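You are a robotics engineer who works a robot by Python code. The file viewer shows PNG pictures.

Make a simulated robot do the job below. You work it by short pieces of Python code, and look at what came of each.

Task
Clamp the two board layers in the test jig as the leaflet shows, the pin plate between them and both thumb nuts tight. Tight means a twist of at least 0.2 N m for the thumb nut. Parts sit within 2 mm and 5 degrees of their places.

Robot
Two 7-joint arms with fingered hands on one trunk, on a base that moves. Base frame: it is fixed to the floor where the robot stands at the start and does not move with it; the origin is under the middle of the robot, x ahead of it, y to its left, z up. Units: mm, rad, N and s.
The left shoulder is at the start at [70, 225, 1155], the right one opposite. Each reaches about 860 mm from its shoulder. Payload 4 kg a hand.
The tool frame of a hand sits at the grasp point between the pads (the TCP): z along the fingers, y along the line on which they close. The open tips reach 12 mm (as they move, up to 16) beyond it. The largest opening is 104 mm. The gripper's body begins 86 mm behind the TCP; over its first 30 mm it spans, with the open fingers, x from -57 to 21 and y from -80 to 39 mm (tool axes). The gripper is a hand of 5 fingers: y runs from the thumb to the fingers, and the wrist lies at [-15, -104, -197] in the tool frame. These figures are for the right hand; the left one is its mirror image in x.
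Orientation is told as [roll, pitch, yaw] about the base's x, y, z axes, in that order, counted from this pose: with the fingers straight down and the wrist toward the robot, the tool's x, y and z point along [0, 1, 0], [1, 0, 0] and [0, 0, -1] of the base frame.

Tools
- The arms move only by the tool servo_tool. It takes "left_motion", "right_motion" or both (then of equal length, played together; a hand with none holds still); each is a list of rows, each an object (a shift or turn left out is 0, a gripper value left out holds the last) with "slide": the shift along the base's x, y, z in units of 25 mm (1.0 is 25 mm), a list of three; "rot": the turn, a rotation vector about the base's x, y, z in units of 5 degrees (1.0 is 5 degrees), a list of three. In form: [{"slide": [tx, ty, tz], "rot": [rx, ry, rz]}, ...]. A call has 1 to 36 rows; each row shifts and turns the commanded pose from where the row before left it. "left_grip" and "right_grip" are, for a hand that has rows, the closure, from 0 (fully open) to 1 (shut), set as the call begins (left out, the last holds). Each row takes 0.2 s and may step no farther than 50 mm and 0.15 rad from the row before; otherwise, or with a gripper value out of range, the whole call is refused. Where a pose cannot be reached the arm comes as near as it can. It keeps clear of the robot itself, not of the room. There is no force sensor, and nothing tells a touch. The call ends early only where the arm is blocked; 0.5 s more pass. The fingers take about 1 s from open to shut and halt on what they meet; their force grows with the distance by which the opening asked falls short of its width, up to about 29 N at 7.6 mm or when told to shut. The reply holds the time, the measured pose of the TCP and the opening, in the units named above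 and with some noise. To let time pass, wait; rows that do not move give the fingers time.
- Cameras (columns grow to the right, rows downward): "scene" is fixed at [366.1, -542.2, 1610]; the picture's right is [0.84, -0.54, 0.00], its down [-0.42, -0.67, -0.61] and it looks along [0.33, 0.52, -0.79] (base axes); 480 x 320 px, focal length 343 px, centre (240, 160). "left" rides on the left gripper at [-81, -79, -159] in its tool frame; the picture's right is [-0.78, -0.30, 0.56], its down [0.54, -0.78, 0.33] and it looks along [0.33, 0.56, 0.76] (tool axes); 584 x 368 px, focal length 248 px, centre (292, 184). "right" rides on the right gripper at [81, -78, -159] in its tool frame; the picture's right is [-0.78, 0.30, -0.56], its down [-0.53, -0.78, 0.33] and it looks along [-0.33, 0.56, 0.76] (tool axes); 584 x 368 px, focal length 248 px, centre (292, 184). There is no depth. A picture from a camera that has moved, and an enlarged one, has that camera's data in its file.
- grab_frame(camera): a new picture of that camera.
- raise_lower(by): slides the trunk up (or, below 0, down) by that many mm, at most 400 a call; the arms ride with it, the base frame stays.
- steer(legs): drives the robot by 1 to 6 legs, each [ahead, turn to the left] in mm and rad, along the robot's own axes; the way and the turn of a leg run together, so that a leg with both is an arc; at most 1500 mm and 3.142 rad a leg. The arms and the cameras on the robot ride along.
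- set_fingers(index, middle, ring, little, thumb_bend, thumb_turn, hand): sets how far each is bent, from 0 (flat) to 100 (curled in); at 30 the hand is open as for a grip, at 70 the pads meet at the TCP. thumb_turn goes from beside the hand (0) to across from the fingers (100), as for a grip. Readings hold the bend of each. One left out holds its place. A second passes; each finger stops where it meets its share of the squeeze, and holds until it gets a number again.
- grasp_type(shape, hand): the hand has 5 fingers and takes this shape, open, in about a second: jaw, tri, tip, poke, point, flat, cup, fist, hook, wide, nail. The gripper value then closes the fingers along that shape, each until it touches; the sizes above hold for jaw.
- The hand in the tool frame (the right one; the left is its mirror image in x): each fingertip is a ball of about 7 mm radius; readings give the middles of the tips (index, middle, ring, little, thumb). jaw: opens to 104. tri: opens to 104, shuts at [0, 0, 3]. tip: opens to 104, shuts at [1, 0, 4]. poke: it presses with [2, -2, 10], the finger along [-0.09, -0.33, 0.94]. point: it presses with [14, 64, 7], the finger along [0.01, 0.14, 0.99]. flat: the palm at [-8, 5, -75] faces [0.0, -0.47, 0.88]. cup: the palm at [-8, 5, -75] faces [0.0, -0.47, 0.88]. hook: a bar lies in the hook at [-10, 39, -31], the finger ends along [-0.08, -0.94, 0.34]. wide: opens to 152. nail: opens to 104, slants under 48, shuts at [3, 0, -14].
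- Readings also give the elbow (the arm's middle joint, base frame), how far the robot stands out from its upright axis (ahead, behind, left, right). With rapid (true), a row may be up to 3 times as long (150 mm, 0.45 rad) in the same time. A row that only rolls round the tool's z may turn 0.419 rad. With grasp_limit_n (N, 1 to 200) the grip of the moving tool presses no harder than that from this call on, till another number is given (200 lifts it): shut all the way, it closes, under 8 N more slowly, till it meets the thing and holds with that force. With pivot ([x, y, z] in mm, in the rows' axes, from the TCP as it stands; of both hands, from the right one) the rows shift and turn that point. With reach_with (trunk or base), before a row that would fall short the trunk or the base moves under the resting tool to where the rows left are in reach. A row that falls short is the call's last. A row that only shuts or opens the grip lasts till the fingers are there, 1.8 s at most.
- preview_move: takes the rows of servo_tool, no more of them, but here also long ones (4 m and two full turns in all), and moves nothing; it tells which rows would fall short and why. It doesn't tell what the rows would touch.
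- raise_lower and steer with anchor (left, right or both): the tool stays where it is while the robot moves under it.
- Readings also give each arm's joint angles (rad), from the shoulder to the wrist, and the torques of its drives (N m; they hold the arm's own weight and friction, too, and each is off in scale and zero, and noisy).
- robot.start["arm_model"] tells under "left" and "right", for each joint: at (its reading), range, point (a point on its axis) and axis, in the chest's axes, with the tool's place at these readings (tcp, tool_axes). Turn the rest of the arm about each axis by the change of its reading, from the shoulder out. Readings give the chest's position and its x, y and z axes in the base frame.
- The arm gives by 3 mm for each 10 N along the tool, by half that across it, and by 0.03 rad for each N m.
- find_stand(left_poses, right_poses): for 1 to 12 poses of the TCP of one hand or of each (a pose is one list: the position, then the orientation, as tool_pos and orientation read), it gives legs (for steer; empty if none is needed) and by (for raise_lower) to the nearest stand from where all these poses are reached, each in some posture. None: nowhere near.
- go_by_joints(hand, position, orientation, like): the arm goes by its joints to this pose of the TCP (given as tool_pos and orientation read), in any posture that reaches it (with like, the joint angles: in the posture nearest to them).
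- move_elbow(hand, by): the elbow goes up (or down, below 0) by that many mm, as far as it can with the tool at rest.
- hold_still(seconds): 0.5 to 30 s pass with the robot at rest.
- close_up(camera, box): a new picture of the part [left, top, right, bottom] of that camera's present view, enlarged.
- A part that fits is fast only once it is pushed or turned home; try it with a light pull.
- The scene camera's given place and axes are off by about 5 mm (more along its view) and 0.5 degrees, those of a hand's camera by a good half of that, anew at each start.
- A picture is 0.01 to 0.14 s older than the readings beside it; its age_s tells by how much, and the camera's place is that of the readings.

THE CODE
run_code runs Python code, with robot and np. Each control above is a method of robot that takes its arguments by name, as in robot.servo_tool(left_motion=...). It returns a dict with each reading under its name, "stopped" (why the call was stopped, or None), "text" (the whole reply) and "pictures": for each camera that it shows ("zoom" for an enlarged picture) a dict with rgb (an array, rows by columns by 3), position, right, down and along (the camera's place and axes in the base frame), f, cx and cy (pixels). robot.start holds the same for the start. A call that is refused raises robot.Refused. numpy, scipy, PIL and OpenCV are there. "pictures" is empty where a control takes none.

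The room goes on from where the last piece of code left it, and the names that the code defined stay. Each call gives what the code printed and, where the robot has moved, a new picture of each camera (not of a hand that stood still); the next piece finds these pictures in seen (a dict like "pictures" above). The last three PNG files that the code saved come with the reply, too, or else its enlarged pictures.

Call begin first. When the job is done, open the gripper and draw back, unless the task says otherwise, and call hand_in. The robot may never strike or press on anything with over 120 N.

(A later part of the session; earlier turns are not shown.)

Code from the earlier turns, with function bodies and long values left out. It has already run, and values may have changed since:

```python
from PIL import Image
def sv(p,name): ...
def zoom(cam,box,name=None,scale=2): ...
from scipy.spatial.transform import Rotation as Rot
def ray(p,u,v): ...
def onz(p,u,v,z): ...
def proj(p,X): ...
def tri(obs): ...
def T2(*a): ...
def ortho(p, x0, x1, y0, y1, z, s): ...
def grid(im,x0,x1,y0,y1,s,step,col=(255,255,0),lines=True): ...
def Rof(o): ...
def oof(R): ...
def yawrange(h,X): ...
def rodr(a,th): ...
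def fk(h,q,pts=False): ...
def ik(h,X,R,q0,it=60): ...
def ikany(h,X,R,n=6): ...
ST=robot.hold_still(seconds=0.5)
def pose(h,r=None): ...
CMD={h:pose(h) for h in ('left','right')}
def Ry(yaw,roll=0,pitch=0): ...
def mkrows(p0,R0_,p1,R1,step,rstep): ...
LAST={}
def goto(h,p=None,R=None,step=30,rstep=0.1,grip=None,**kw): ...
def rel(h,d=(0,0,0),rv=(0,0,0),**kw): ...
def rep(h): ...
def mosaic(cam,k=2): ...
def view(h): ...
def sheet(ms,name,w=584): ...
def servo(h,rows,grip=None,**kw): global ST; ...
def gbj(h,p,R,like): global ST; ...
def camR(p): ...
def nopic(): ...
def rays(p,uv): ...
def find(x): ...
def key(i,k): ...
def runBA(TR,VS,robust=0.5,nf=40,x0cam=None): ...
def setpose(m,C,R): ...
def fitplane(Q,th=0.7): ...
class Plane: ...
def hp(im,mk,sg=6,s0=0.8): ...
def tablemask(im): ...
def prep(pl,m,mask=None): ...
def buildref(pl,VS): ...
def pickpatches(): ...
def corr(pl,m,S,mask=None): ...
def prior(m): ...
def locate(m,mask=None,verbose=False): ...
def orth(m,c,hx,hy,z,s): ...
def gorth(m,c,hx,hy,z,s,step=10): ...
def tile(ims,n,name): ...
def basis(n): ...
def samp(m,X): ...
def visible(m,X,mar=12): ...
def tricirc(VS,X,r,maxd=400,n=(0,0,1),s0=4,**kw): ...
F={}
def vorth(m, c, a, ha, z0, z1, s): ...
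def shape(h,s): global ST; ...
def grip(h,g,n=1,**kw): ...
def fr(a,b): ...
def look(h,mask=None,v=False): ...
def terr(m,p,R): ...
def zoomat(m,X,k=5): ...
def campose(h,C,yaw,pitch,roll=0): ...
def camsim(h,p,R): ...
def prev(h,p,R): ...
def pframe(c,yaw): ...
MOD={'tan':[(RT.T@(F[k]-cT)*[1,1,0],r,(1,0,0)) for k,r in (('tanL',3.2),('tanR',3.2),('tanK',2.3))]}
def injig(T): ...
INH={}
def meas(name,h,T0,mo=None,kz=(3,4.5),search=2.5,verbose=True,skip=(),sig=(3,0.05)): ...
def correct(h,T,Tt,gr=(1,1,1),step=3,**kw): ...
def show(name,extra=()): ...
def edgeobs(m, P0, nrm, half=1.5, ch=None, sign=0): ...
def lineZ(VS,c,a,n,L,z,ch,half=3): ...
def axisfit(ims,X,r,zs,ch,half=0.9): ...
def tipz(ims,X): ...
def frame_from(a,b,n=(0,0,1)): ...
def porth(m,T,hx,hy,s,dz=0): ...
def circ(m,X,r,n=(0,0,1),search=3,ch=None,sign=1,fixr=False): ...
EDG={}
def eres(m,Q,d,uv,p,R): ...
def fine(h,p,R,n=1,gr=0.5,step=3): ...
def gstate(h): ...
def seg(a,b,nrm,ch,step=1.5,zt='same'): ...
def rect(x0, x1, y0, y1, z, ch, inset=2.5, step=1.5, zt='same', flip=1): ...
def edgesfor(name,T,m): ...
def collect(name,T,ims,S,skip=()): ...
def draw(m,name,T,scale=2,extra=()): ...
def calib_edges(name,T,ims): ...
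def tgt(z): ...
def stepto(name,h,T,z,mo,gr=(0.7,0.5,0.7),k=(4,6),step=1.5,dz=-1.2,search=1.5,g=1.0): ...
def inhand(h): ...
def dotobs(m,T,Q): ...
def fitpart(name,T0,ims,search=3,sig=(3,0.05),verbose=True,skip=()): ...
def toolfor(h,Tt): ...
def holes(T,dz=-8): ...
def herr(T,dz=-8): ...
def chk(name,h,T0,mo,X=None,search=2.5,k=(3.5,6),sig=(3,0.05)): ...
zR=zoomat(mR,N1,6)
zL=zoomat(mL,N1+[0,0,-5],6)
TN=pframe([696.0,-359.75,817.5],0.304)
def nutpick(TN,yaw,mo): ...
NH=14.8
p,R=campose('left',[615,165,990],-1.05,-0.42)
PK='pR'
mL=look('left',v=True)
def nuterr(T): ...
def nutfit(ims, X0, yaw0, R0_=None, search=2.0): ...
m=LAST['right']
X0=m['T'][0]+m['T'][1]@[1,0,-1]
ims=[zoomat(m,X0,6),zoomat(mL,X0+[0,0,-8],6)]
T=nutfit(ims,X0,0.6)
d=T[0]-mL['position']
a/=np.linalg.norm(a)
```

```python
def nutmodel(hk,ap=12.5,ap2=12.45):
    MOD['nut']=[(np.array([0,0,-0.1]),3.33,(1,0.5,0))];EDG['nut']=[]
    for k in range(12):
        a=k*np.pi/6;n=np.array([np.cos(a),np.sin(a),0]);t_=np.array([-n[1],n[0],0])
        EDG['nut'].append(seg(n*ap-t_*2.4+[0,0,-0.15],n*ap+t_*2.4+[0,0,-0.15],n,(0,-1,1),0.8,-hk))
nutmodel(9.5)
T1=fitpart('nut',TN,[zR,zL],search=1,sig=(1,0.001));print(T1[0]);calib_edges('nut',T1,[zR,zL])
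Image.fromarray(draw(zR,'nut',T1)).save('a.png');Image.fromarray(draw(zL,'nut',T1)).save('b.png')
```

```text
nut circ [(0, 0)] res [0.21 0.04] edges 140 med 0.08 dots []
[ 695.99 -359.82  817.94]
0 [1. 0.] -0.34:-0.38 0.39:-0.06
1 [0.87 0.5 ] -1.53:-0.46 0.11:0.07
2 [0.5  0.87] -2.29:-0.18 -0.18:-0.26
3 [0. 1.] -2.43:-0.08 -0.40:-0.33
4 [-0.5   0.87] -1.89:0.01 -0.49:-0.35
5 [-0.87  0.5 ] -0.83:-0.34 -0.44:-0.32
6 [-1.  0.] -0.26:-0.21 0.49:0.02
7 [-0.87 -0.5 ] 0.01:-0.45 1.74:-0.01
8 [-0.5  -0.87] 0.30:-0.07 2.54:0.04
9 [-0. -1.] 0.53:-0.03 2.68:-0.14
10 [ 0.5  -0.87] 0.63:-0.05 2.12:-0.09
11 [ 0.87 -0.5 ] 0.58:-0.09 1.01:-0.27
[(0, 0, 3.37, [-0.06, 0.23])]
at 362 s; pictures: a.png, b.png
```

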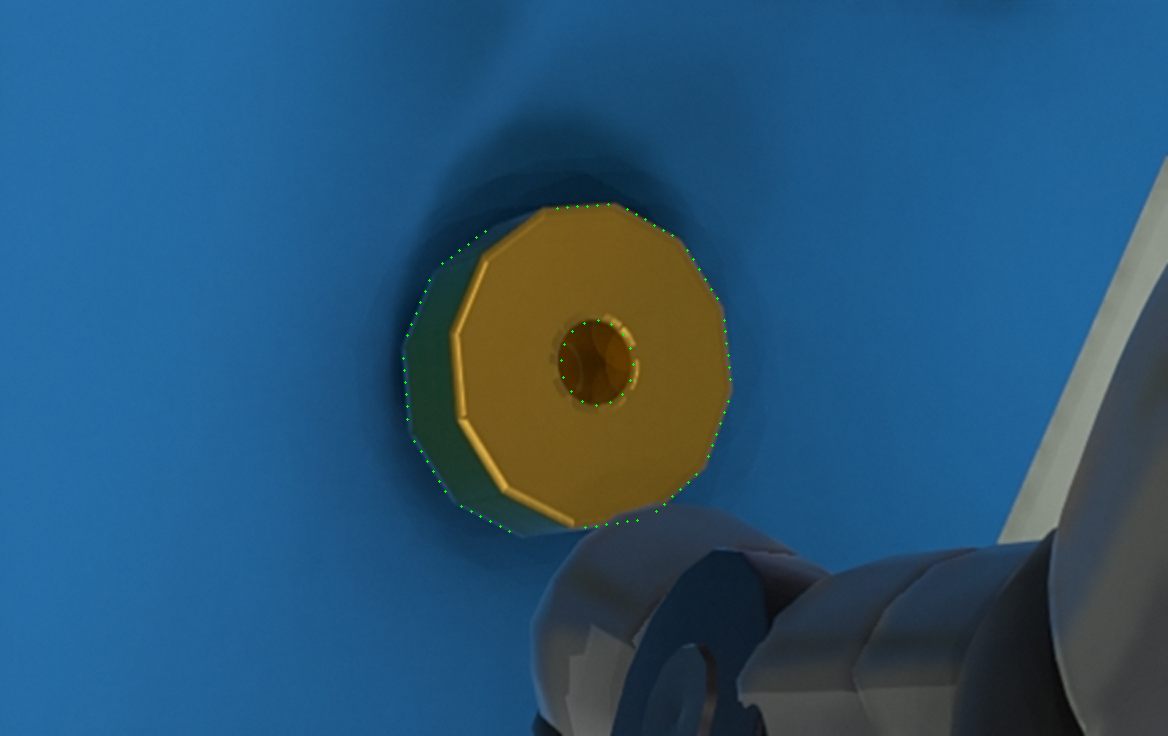

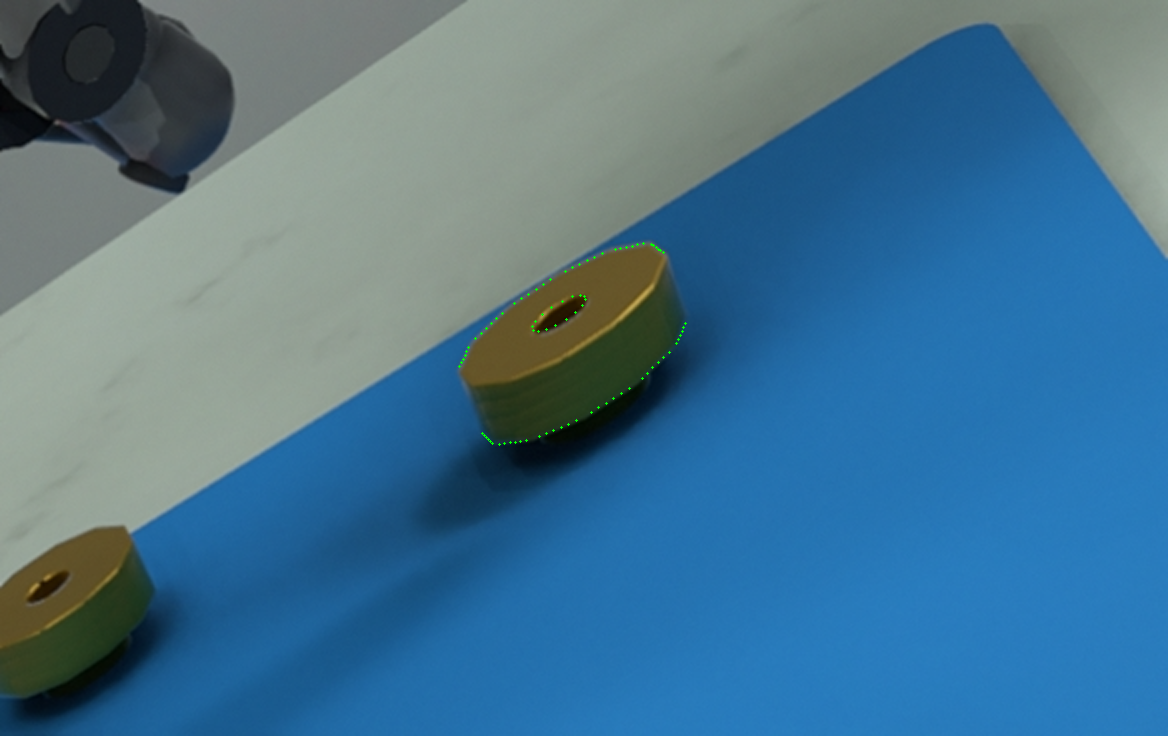

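```python
nutmodel(9.6);EDG['nut']=[(Q,n,None,zt) for Q,n,ch,zt in EDG['nut']];NH=14.1
T1=fitpart('nut',TN,[zR,zL],search=0.7,sig=(1,0.05));print('upright test',T1[0],T1[1][:2,2]*1000)
mL=look('left',v=True)
T=chk('nut','right',T,mL,search=0.9,k=(6,6),sig=(2,0.05));nuterr(T)
def nutstep(T,z,g=0.7,gt=0.7,step=1.0,mo=None):
    n=T[1][:,2];rv=np.cross(n,[0,0,1])*gt;dR=Rot.from_rotvec(rv).as_matrix()
    b=T[0]+T[1]@[0,0,-NH];bt=np.r_[b[:2]+g*(F[PK][:2]-b[:2]),z];tp=LAST['right']['T'][0]
    rel('right',bt+dR@(tp-b)-tp,rv,step=step,rstep=0.03)
    T=chk('nut','right',inhand('right'),mL,search=0.9,k=(6,6),sig=(2,0.04));nuterr(T);return T
T=nutstep(T,863,g=1,gt=0.9,step=2)
T=nutstep(T,860);T=nutstep(T,858.5,gt=0.4)
show('nut',[F['pR']])
```

```text
nut circ [(0, 0)] res [ 0.24 -0.01] edges 141 med 0.07 dots []
upright test [ 696.09 -359.84  817.86] [ 16.9  -26.91]
loc left (68, 78, 0.15) corr [ 0.66  0.59  0.09 -0.22  0.19 -0.76]
tool [ 679.38 -135.89  883.54] (35, 70, 0.06) part [ 679.69 -135.48  883.43] yaw 0.527 circ [(0, 0)] res [ 0.24 -0.18] edges 124 med 0.09 dots []
   bottom err [2.19 2.03] bottom z 869.36 top z 883.43 lean [22.96 62.  ] inhand [0.22 0.46 0.11]
tool [ 676.62 -138.7   877.15] (33, 76, 0.06) part [ 676.72 -138.33  877.21] yaw 0.540 circ [(0, 0), (1, 0)] res [ 0.21 -0.07 -0.37  0.23] edges 126 med 0.05 dots []
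   bottom err [-0.34  0.14] bottom z 863.11 top z 877.21 lean [-8.35 -6.23] inhand [ 0.27  0.27 -0.04]
tool [ 677.24 -138.69  873.9 ] (34, 72, 0.06) part [ 677.2  -138.35  874.27] yaw 0.538 circ [(0, 0)] res [ 0.28 -0.05] edges 125 med 0.06 dots []
   bottom err [-0.02  0.23] bottom z 860.17 top z 874.27 lean [  3.12 -14.51] inhand [ 0.32  0.14 -0.35]
tool [ 676.89 -139.55  872.75] (33, 72, 0.06) part [ 676.97 -139.34  873.23] yaw 0.563 circ [(0, 0)] res [ 0.29 -0.03] edges 126 med 0.07 dots []
   bottom err [-0.26 -0.24] bottom z 859.15 top z 873.23 lean [  3.42 -50.82] inhand [ 0.16  0.19 -0.47]
at 365 s; pictures: scene, right, a.png, b.png
```

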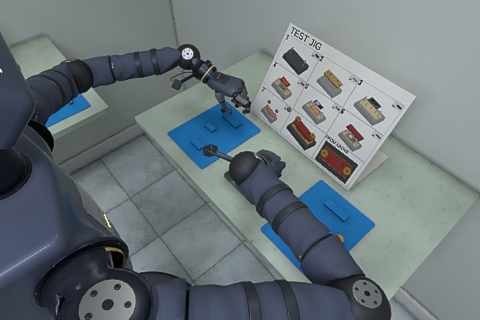

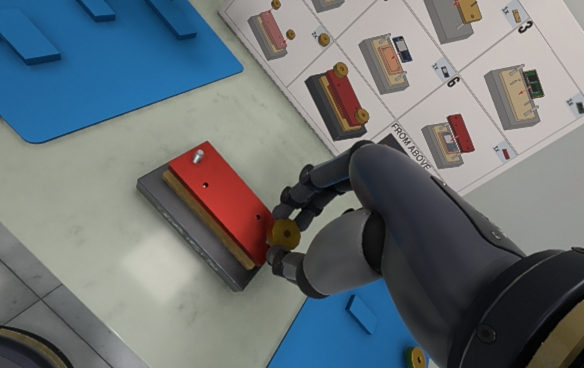

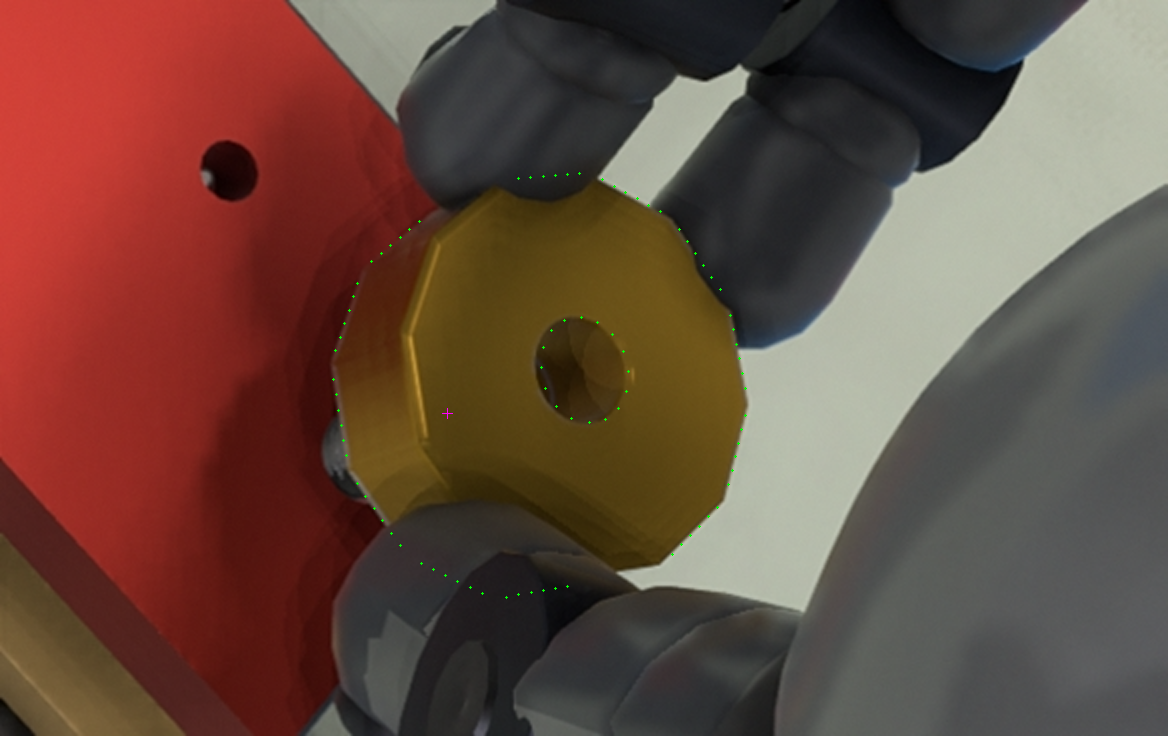

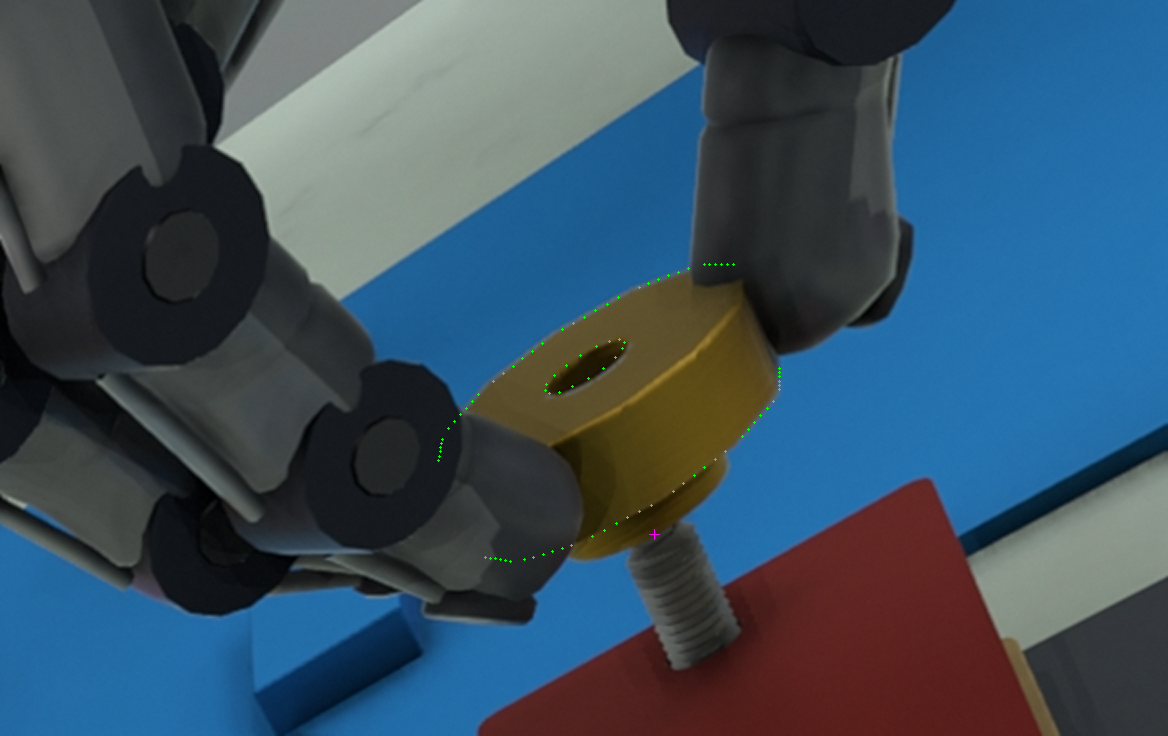

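```python
print(pose('right'))
print(CMD['right'])
print(ST.keys())
```

```text
(array([ 676. , -138.6,  872.7]), array([[-0.48,  0.88,  0.02],
       [ 0.88,  0.48,  0.05],
       [ 0.03,  0.04, -1.  ]]))
(array([ 675.01, -141.32,  870.86]), array([[-0.48,  0.88,  0.02],
       [ 0.88,  0.48,  0.05],
       [ 0.03,  0.04, -1.  ]]))
dict_keys(['stopped', 'text', 'clock', 'left_tool_pos', 'left_orientation', 'left_width', 'left_shape', 'left_bend', 'left_fingertips', 'left_joint angles', 'left_joint torques', 'left_elbow', 'right_tool_pos', 'right_orientation', 'right_width', 'right_shape', 'right_bend', 'right_fingertips', 'right_joint angles', 'right_joint torques', 'right_elbow', "right joints allow a turn about the tool's z of", 'trunk travel left (down, up)', 'robot x, y, heading', 'stands out', 'chest position', 'chest axes', 'pictures'])
at 365 s; pictures: none, as the robot has not moved
```

```python
print(ST['text'])
T=chk('nut','right',inhand('right'),mL,search=0.9,k=(6,6),sig=(2,0.04));nuterr(T);show('nut')
```

```text
clock: 365.0
left_tool_pos: [754.4, 88.1, 877.3]
left_orientation: [0.004, -0.417, -1.058]
left_width: 37.6
left_shape: nail
left_bend: [65.0, 93.0, 95.0, 96.0, 45.0, 100.0]
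left_fingertips: [[-1.0, 26.1, -13.0], [9.0, -3.7, -46.4], [25.1, -6.9, -56.7], [36.8, -7.5, -62.7], [-2.2, -26.4, -14.6]]
left_joint angles: [0.929, 0.829, -0.983, 1.419, 2.016, -0.874, -1.068]
left_joint torques: [12.99, 4.71, 8.75, 3.81, 0.64, 0.59, 0.05]
left_elbow: [384.2, 329.7, 1017.8]
right_tool_pos: [676.0, -138.6, 872.7]
right_orientation: [0.031, -0.039, 0.499]
right_width: 18.2
right_shape: tri
right_bend: [64.0, 64.0, 100.0, 100.0, 62.0, 100.0]
right_fingertips: [[10.4, 14.0, 4.9], [-10.3, 14.8, 2.6], [-25.1, -3.6, -66.2], [-36.8, -4.4, -71.1], [0.9, -18.1, 2.5]]
right_joint angles: [1.363, 0.654, -1.63, 2.087, 0.702, -1.187, 1.251]
right_joint torques: [16.8, -0.12, 9.1, 0.36, -0.54, 0.19, 0.17]
right_elbow: [575.9, -519.7, 1093.7]
right joints allow a turn about the tool's z of: [1.92, -3.84]
trunk travel left (down, up): [-650.0, 290.0]
robot x, y, heading: [184.6, -164.2, 0.14]
stands out: [655.0, 270.0, 535.0, 474.0]
chest position: [183.2, -162.5, 1150.8]
chest axes: [[0.9902, 0.1398, -0.0002], [-0.1398, 0.9902, -0.0001], [0.0002, 0.0001, 1.0]]
tool [ 676.88 -139.57  872.76] (34, 72, 0.06) part [ 676.97 -139.38  873.19] yaw 0.572 circ [(0, 0), (1, 0)] res [ 0.29 -0.01 -0.3  -0.13] edges 123 med 0.06 dots []
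   bottom err [-0.19 -0.26] bottom z 859.11 top z 873.19 lean [ -0.92 -52.27] inhand [ 0.14  0.2  -0.42]
at 365 s; pictures: a.png, b.png
```

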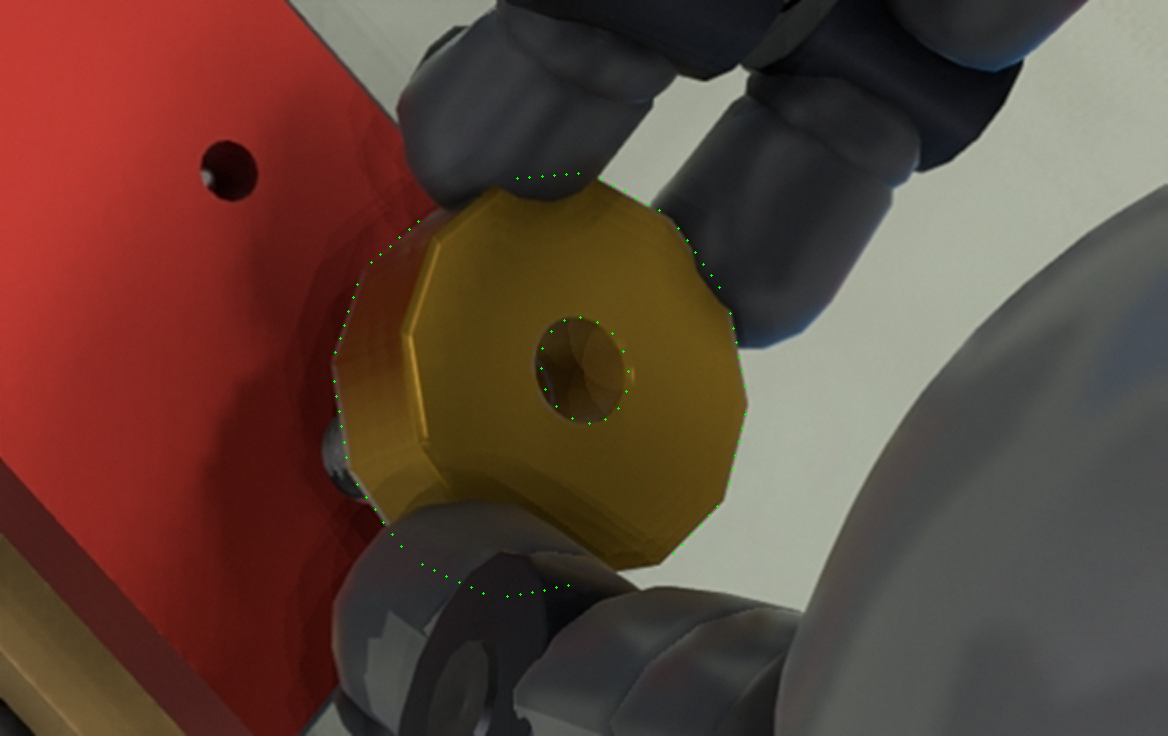

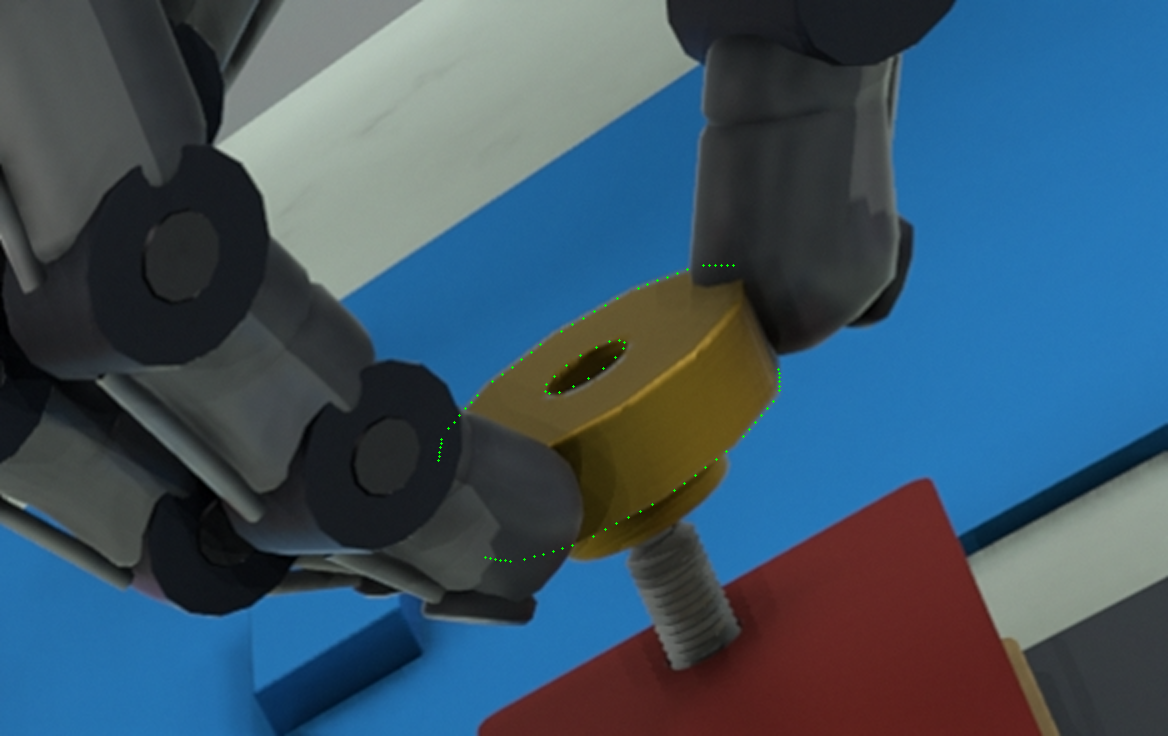

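```python
import time
t0=time.time()
T=nutstep(T,858.0,g=0.7,gt=0.5,step=1.0)
T=nutstep(T,856.8,g=0.7,gt=0.0,step=1.0)
gstate('right'); show('nut'); print(time.time()-t0)
```

```text
tool [ 677.73 -138.94  870.83] (34, 69, 0.06) part [ 677.9  -138.51  870.99] yaw 0.531 circ [(0, 0)] res [ 0.27 -0.  ] edges 128 med 0.06 dots []
   bottom err [ 0.62 -0.01] bottom z 856.89 top z 870.99 lean [ 7.1  -8.53] inhand [ 0.3   0.35 -0.15]
tool [ 677.75 -138.83  870.94] (34, 69, 0.06) part [ 677.98 -138.39  871.09] yaw 0.529 circ [(0, 0)] res [ 0.3  -0.05] edges 126 med 0.07 dots []
   bottom err [0.64 0.05] bottom z 856.99 top z 871.09 lean [11.64 -4.27] inhand [ 0.28  0.41 -0.13]
w 17.1 idx [ 8.8 14.   4.4] mid [-10.3  14.8   2.6] th [  0.9 -18.1   2.5] [64.0, 64.0, 100.0, 100.0, 62.0, 100.0] tq [17.43, -0.29, 9.02, 0.42, -0.56, 0.19, 0.17]
16.834983825683594
at 366 s; pictures: scene, a.png, b.png
```

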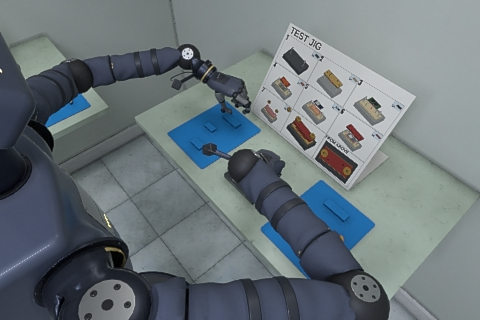

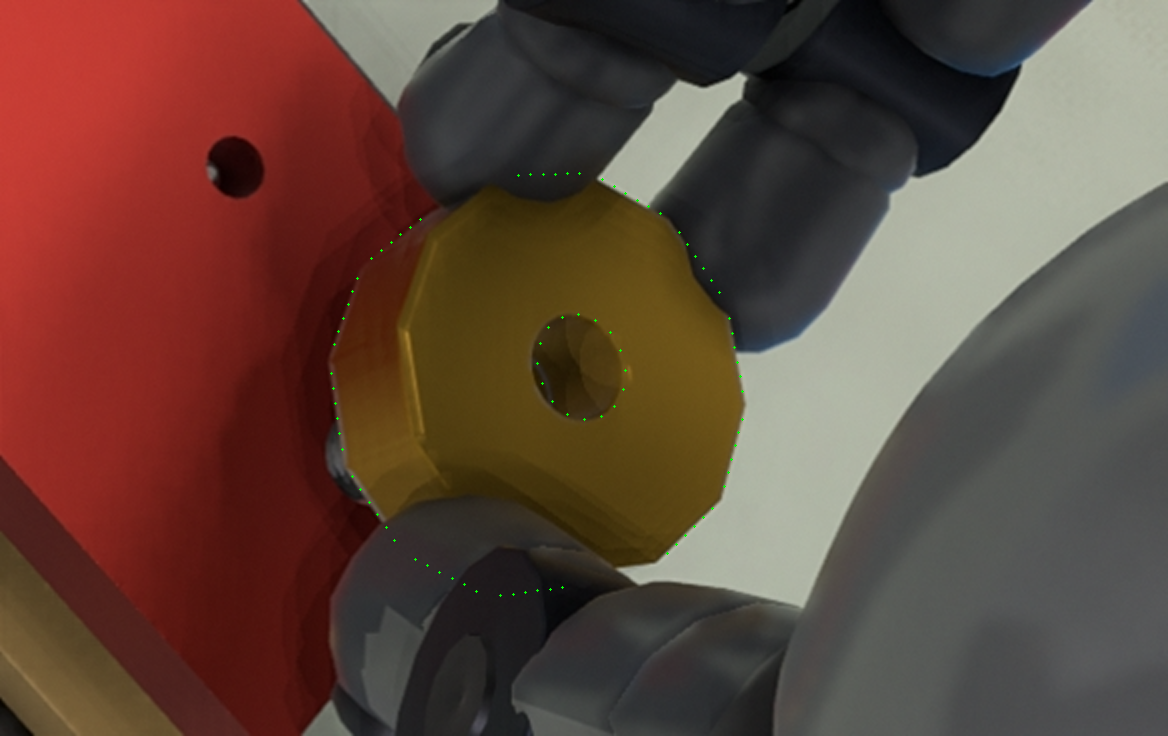

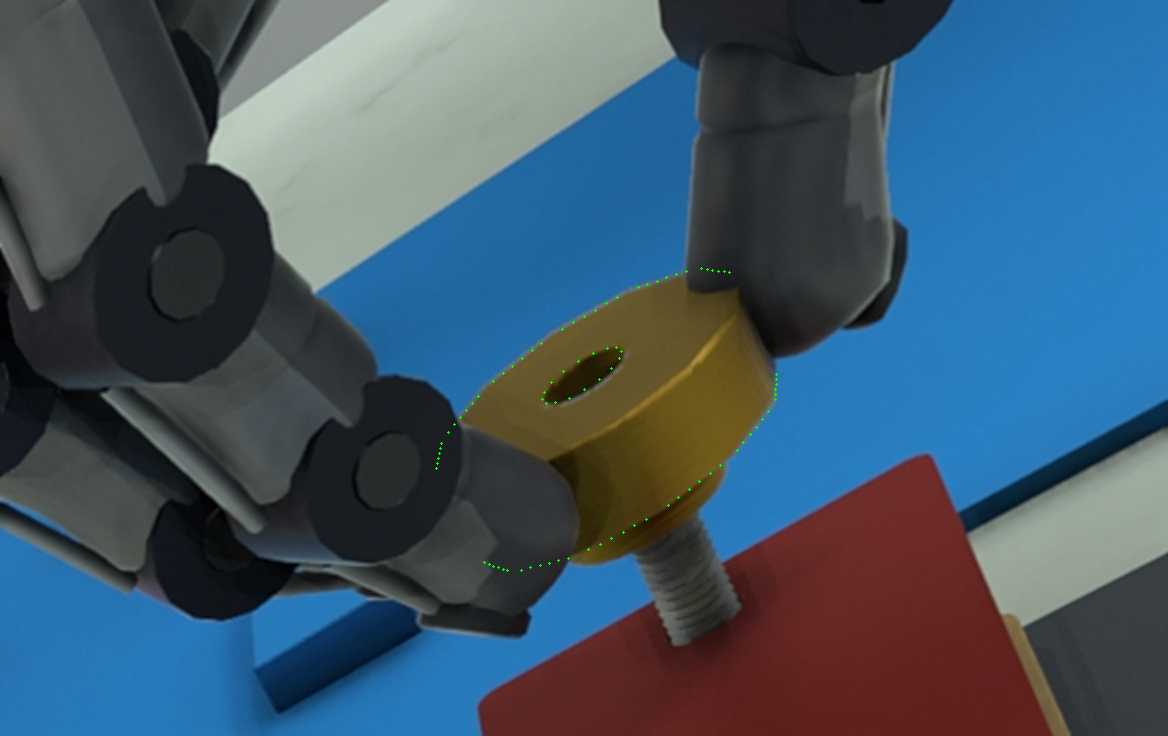

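```python
def zstep(dz,dxy=(0,0)):
    rel('right',[dxy[0],dxy[1],dz],step=1.0)
    T=chk('nut','right',inhand('right'),mL,search=0.9,k=(6,6),sig=(2,0.04));nuterr(T)
    print('   cmd',CMD['right'][0],'meas',pose('right')[0],'tq',ST['right_joint torques'])
    return T
T=zstep(-0.5,(-0.6,0))
T=zstep(-1.0)
show('nut')
```

```text
tool [ 676.53 -138.86  870.78] (33, 69, 0.06) part [ 676.73 -138.42  870.94] yaw 0.534 circ [(0, 0), (1, 0)] res [ 0.29 -0.04 -0.27 -0.08] edges 125 med 0.07 dots []
   bottom err [-0.57  0.04] bottom z 856.84 top z 870.94 lean [ 8.61 -5.04] inhand [ 0.29  0.39 -0.15]
   cmd [ 674.12 -140.77  869.18] meas [ 675.5 -140.   870.4] tq [16.62, 0.71, 8.84, 0.51, -0.6, 0.13, 0.21]
tool [ 676.64 -139.04  869.44] (33, 68, 0.06) part [ 676.88 -138.63  869.53] yaw 0.531 circ [(0, 0), (1, 0)] res [ 0.28 -0.04 -0.27 -0.09] edges 130 med 0.05 dots []
   bottom err [-0.48 -0.19] bottom z 855.43 top z 869.53 lean [13.14 -3.78] inhand [ 0.25  0.4  -0.08]
   cmd [ 674.12 -140.77  868.18] meas [ 676.3 -139.   868.7] tq [16.74, -0.46, 8.89, 0.24, -0.62, 0.24, 0.2]
at 367 s; pictures: scene, a.png, b.png
```

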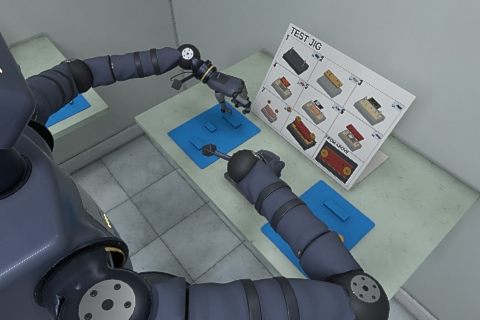

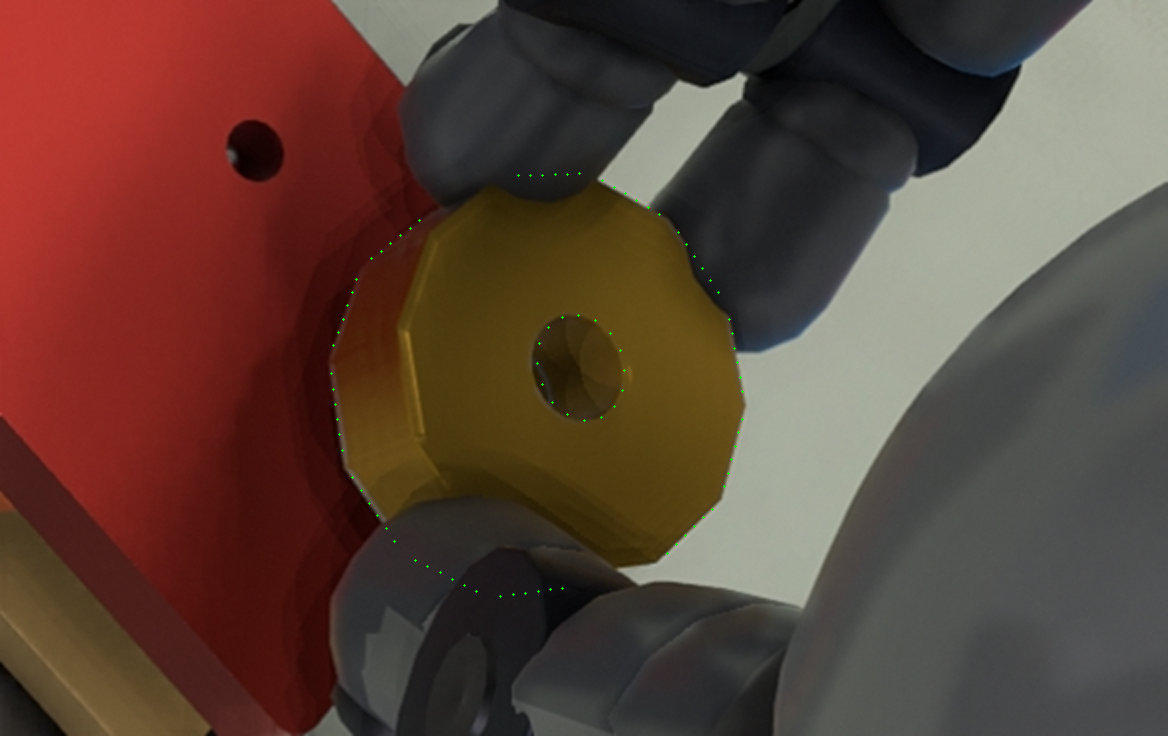

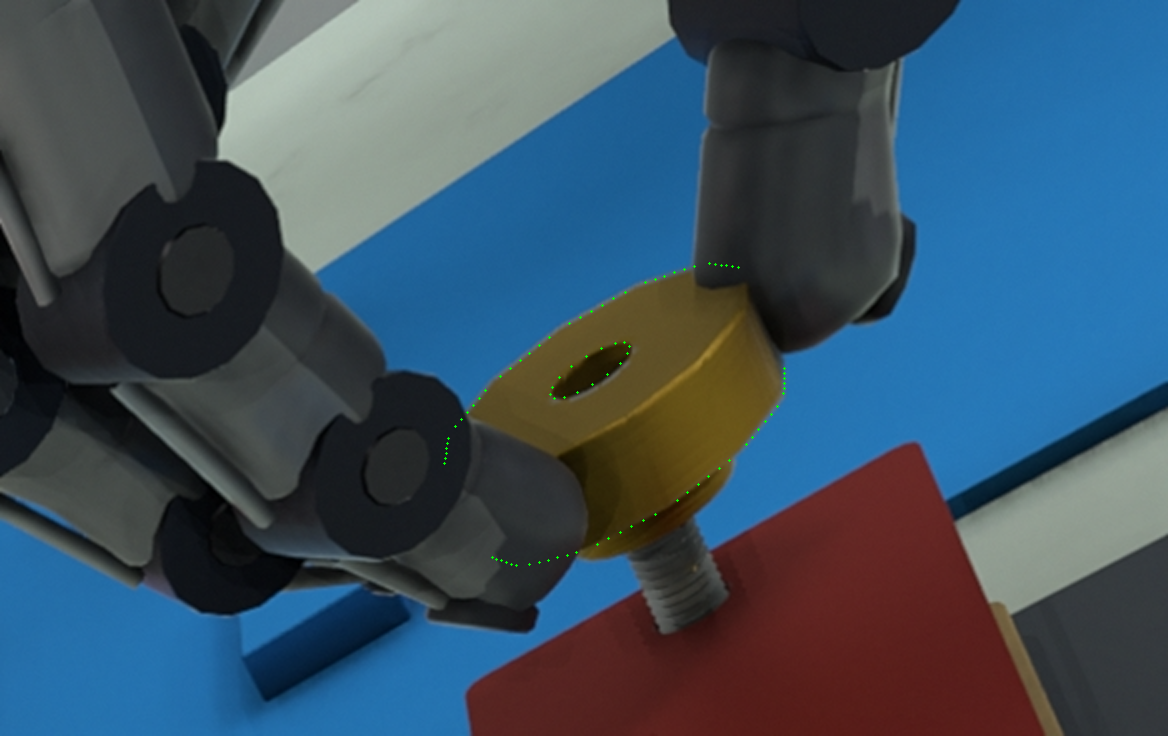

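```python
T=zstep(-1.0,(0.2,0.1))
T=zstep(-1.0)
show('nut')
```

```text
tool [ 676.92 -138.93  869.12] (35, 68, 0.06) part [ 677.1  -138.86  869.25] yaw 0.537 circ [(0, 0), (1, 0)] res [ 0.26 -0.03 -0.26 -0.11] edges 126 med 0.05 dots []
   bottom err [-0.15 -0.26] bottom z 855.15 top z 869.25 lean [  5.29 -15.35] inhand [-0.02  0.2  -0.12]
   cmd [ 674.32 -140.67  867.18] meas [ 676.5 -138.9  868.5] tq [16.65, -0.44, 8.96, 0.2, -0.58, 0.23, 0.14]
tool [ 677.07 -138.88  867.83] (32, 68, 0.05) part [ 677.25 -138.82  867.94] yaw 0.540 circ [(0, 0), (1, 0)] res [ 0.26 -0.02 -0.17 -0.2 ] edges 125 med 0.06 dots []
   bottom err [ 0.14 -0.18] bottom z 853.84 top z 867.94 lean [ -4.22 -18.64] inhand [-0.03  0.19 -0.11]
   cmd [ 674.32 -140.67  866.18] meas [ 676.7 -138.7  868.7] tq [16.78, -0.46, 8.93, 0.3, -0.61, 0.24, 0.17]
at 368 s; pictures: scene, a.png, b.png
```

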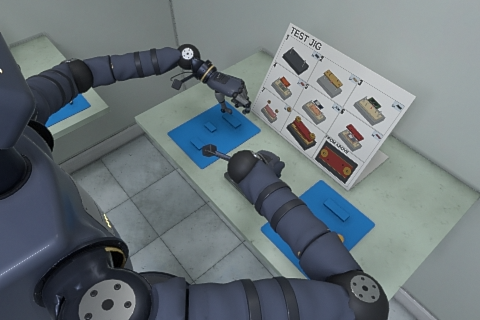

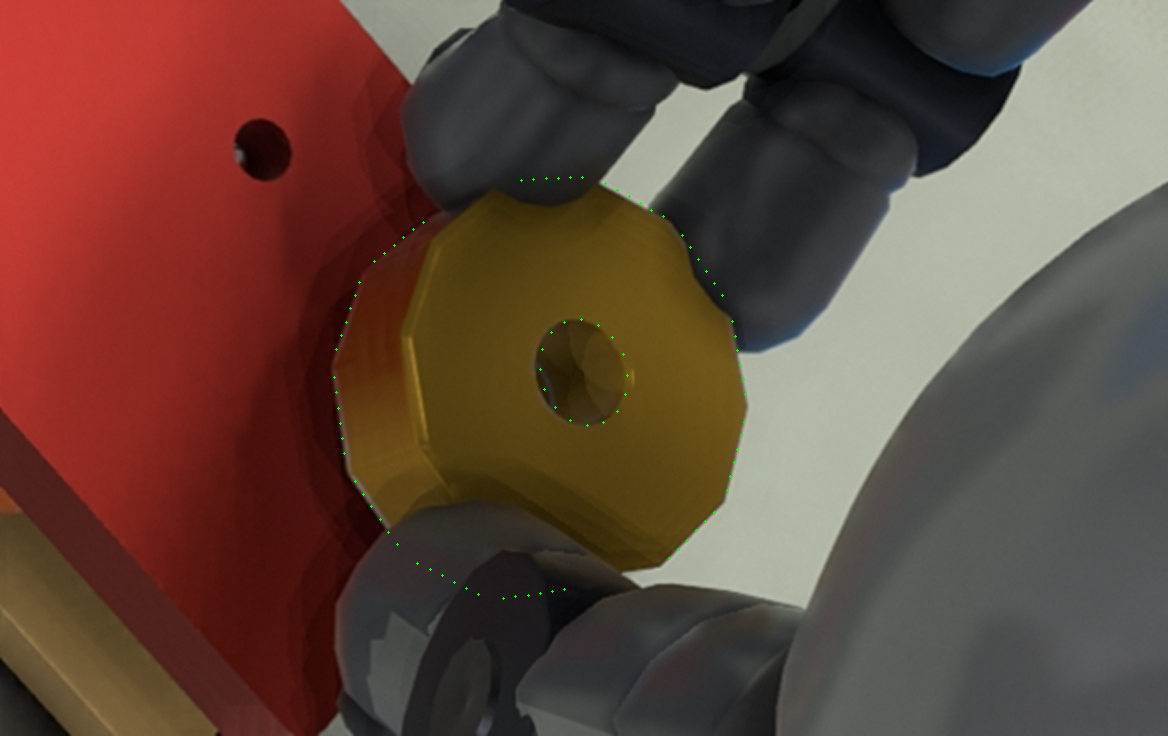

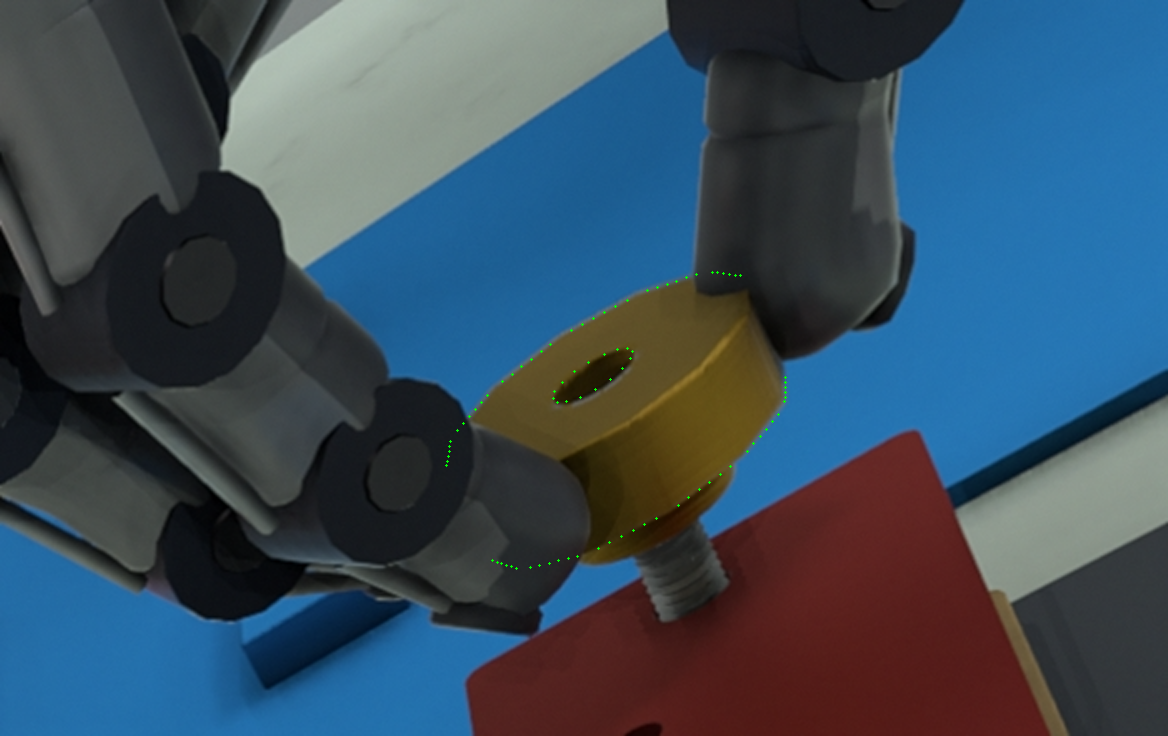

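```python
T=zstep(-1.0)
T=zstep(-1.0)
show('nut')
```

```text
tool [ 676.56 -138.4   866.44] (32, 68, 0.06) part [ 676.83 -138.4   866.3 ] yaw 0.535 circ [(0, 0), (1, 0)] res [ 0.2   0.05 -0.5   0.02] edges 128 med 0.05 dots []
   bottom err [-0.43  0.17] bottom z 852.20 top z 866.30 lean [  5.94 -13.18] inhand [-0.13  0.23  0.15]
   cmd [ 674.32 -140.67  865.18] meas [ 675.8 -138.9  866.8] tq [16.21, -0.58, 8.49, 0.22, -0.6, 0.24, 0.23]
tool [ 676.49 -138.24  866.12] (32, 68, 0.06) part [ 676.67 -138.18  866.31] yaw 0.543 circ [(0, 0), (1, 0)] res [ 0.28 -0.03 -0.31 -0.05] edges 126 med 0.06 dots []
   bottom err [-0.65  0.39] bottom z 852.21 top z 866.31 lean [  9.87 -13.17] inhand [-0.03  0.19 -0.18]
   cmd [ 674.32 -140.67  864.18] meas [ 675.7 -138.8  866.4] tq [16.56, 0.03, 8.78, 0.16, -0.61, 0.23, 0.17]
at 369 s; pictures: scene, a.png, b.png
```

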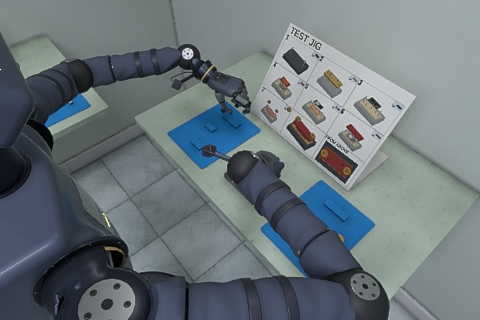

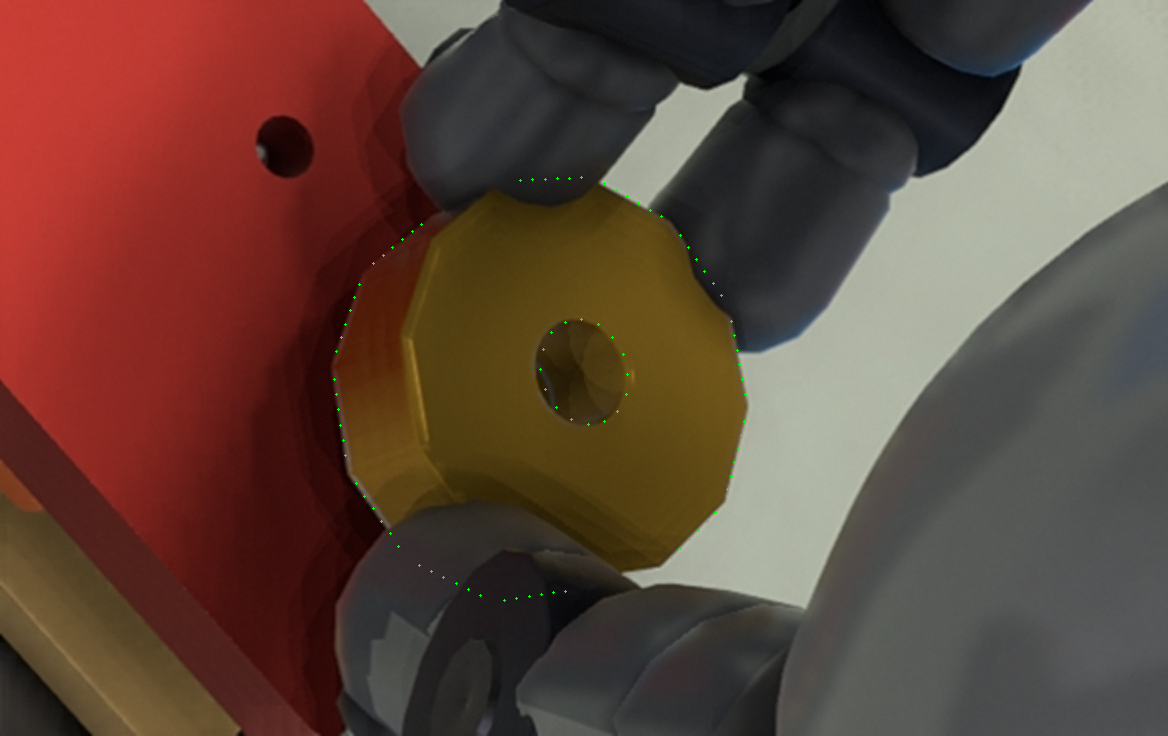

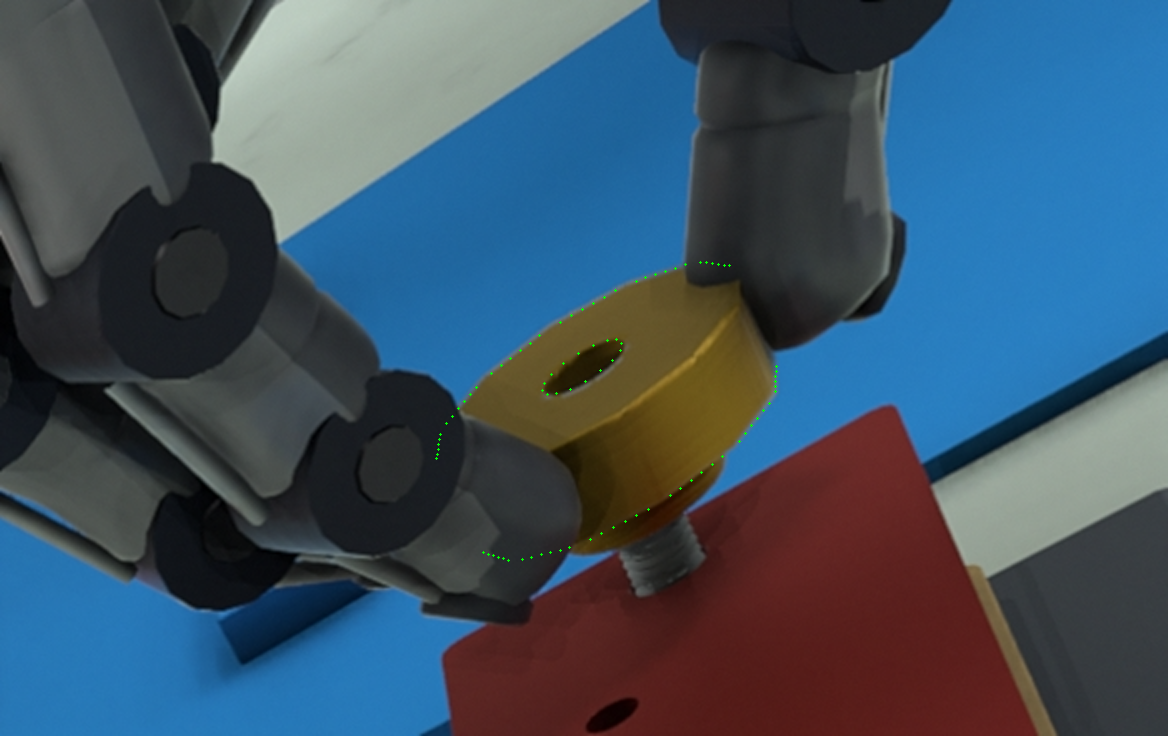

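```python
T=zstep(-1.0,(0.3,-0.1))
show('nut')
```

```text
tool [ 676.38 -138.91  864.53] (32, 67, 0.07) part [ 676.62 -138.76  864.77] yaw 0.526 circ [(0, 0), (1, 0)] res [ 0.28 -0.09 -0.38 -0.02] edges 126 med 0.07 dots []
   bottom err [-0.72 -0.16] bottom z 850.67 top z 864.77 lean [ 11.64 -15.86] inhand [ 0.01  0.3  -0.22]
   cmd [ 674.62 -140.77  863.18] meas [ 676.5 -137.6  863.8] tq [16.63, 0.64, 8.76, 0.64, -0.55, 0.2, 0.2]
at 370 s; pictures: scene, a.png, b.png
```

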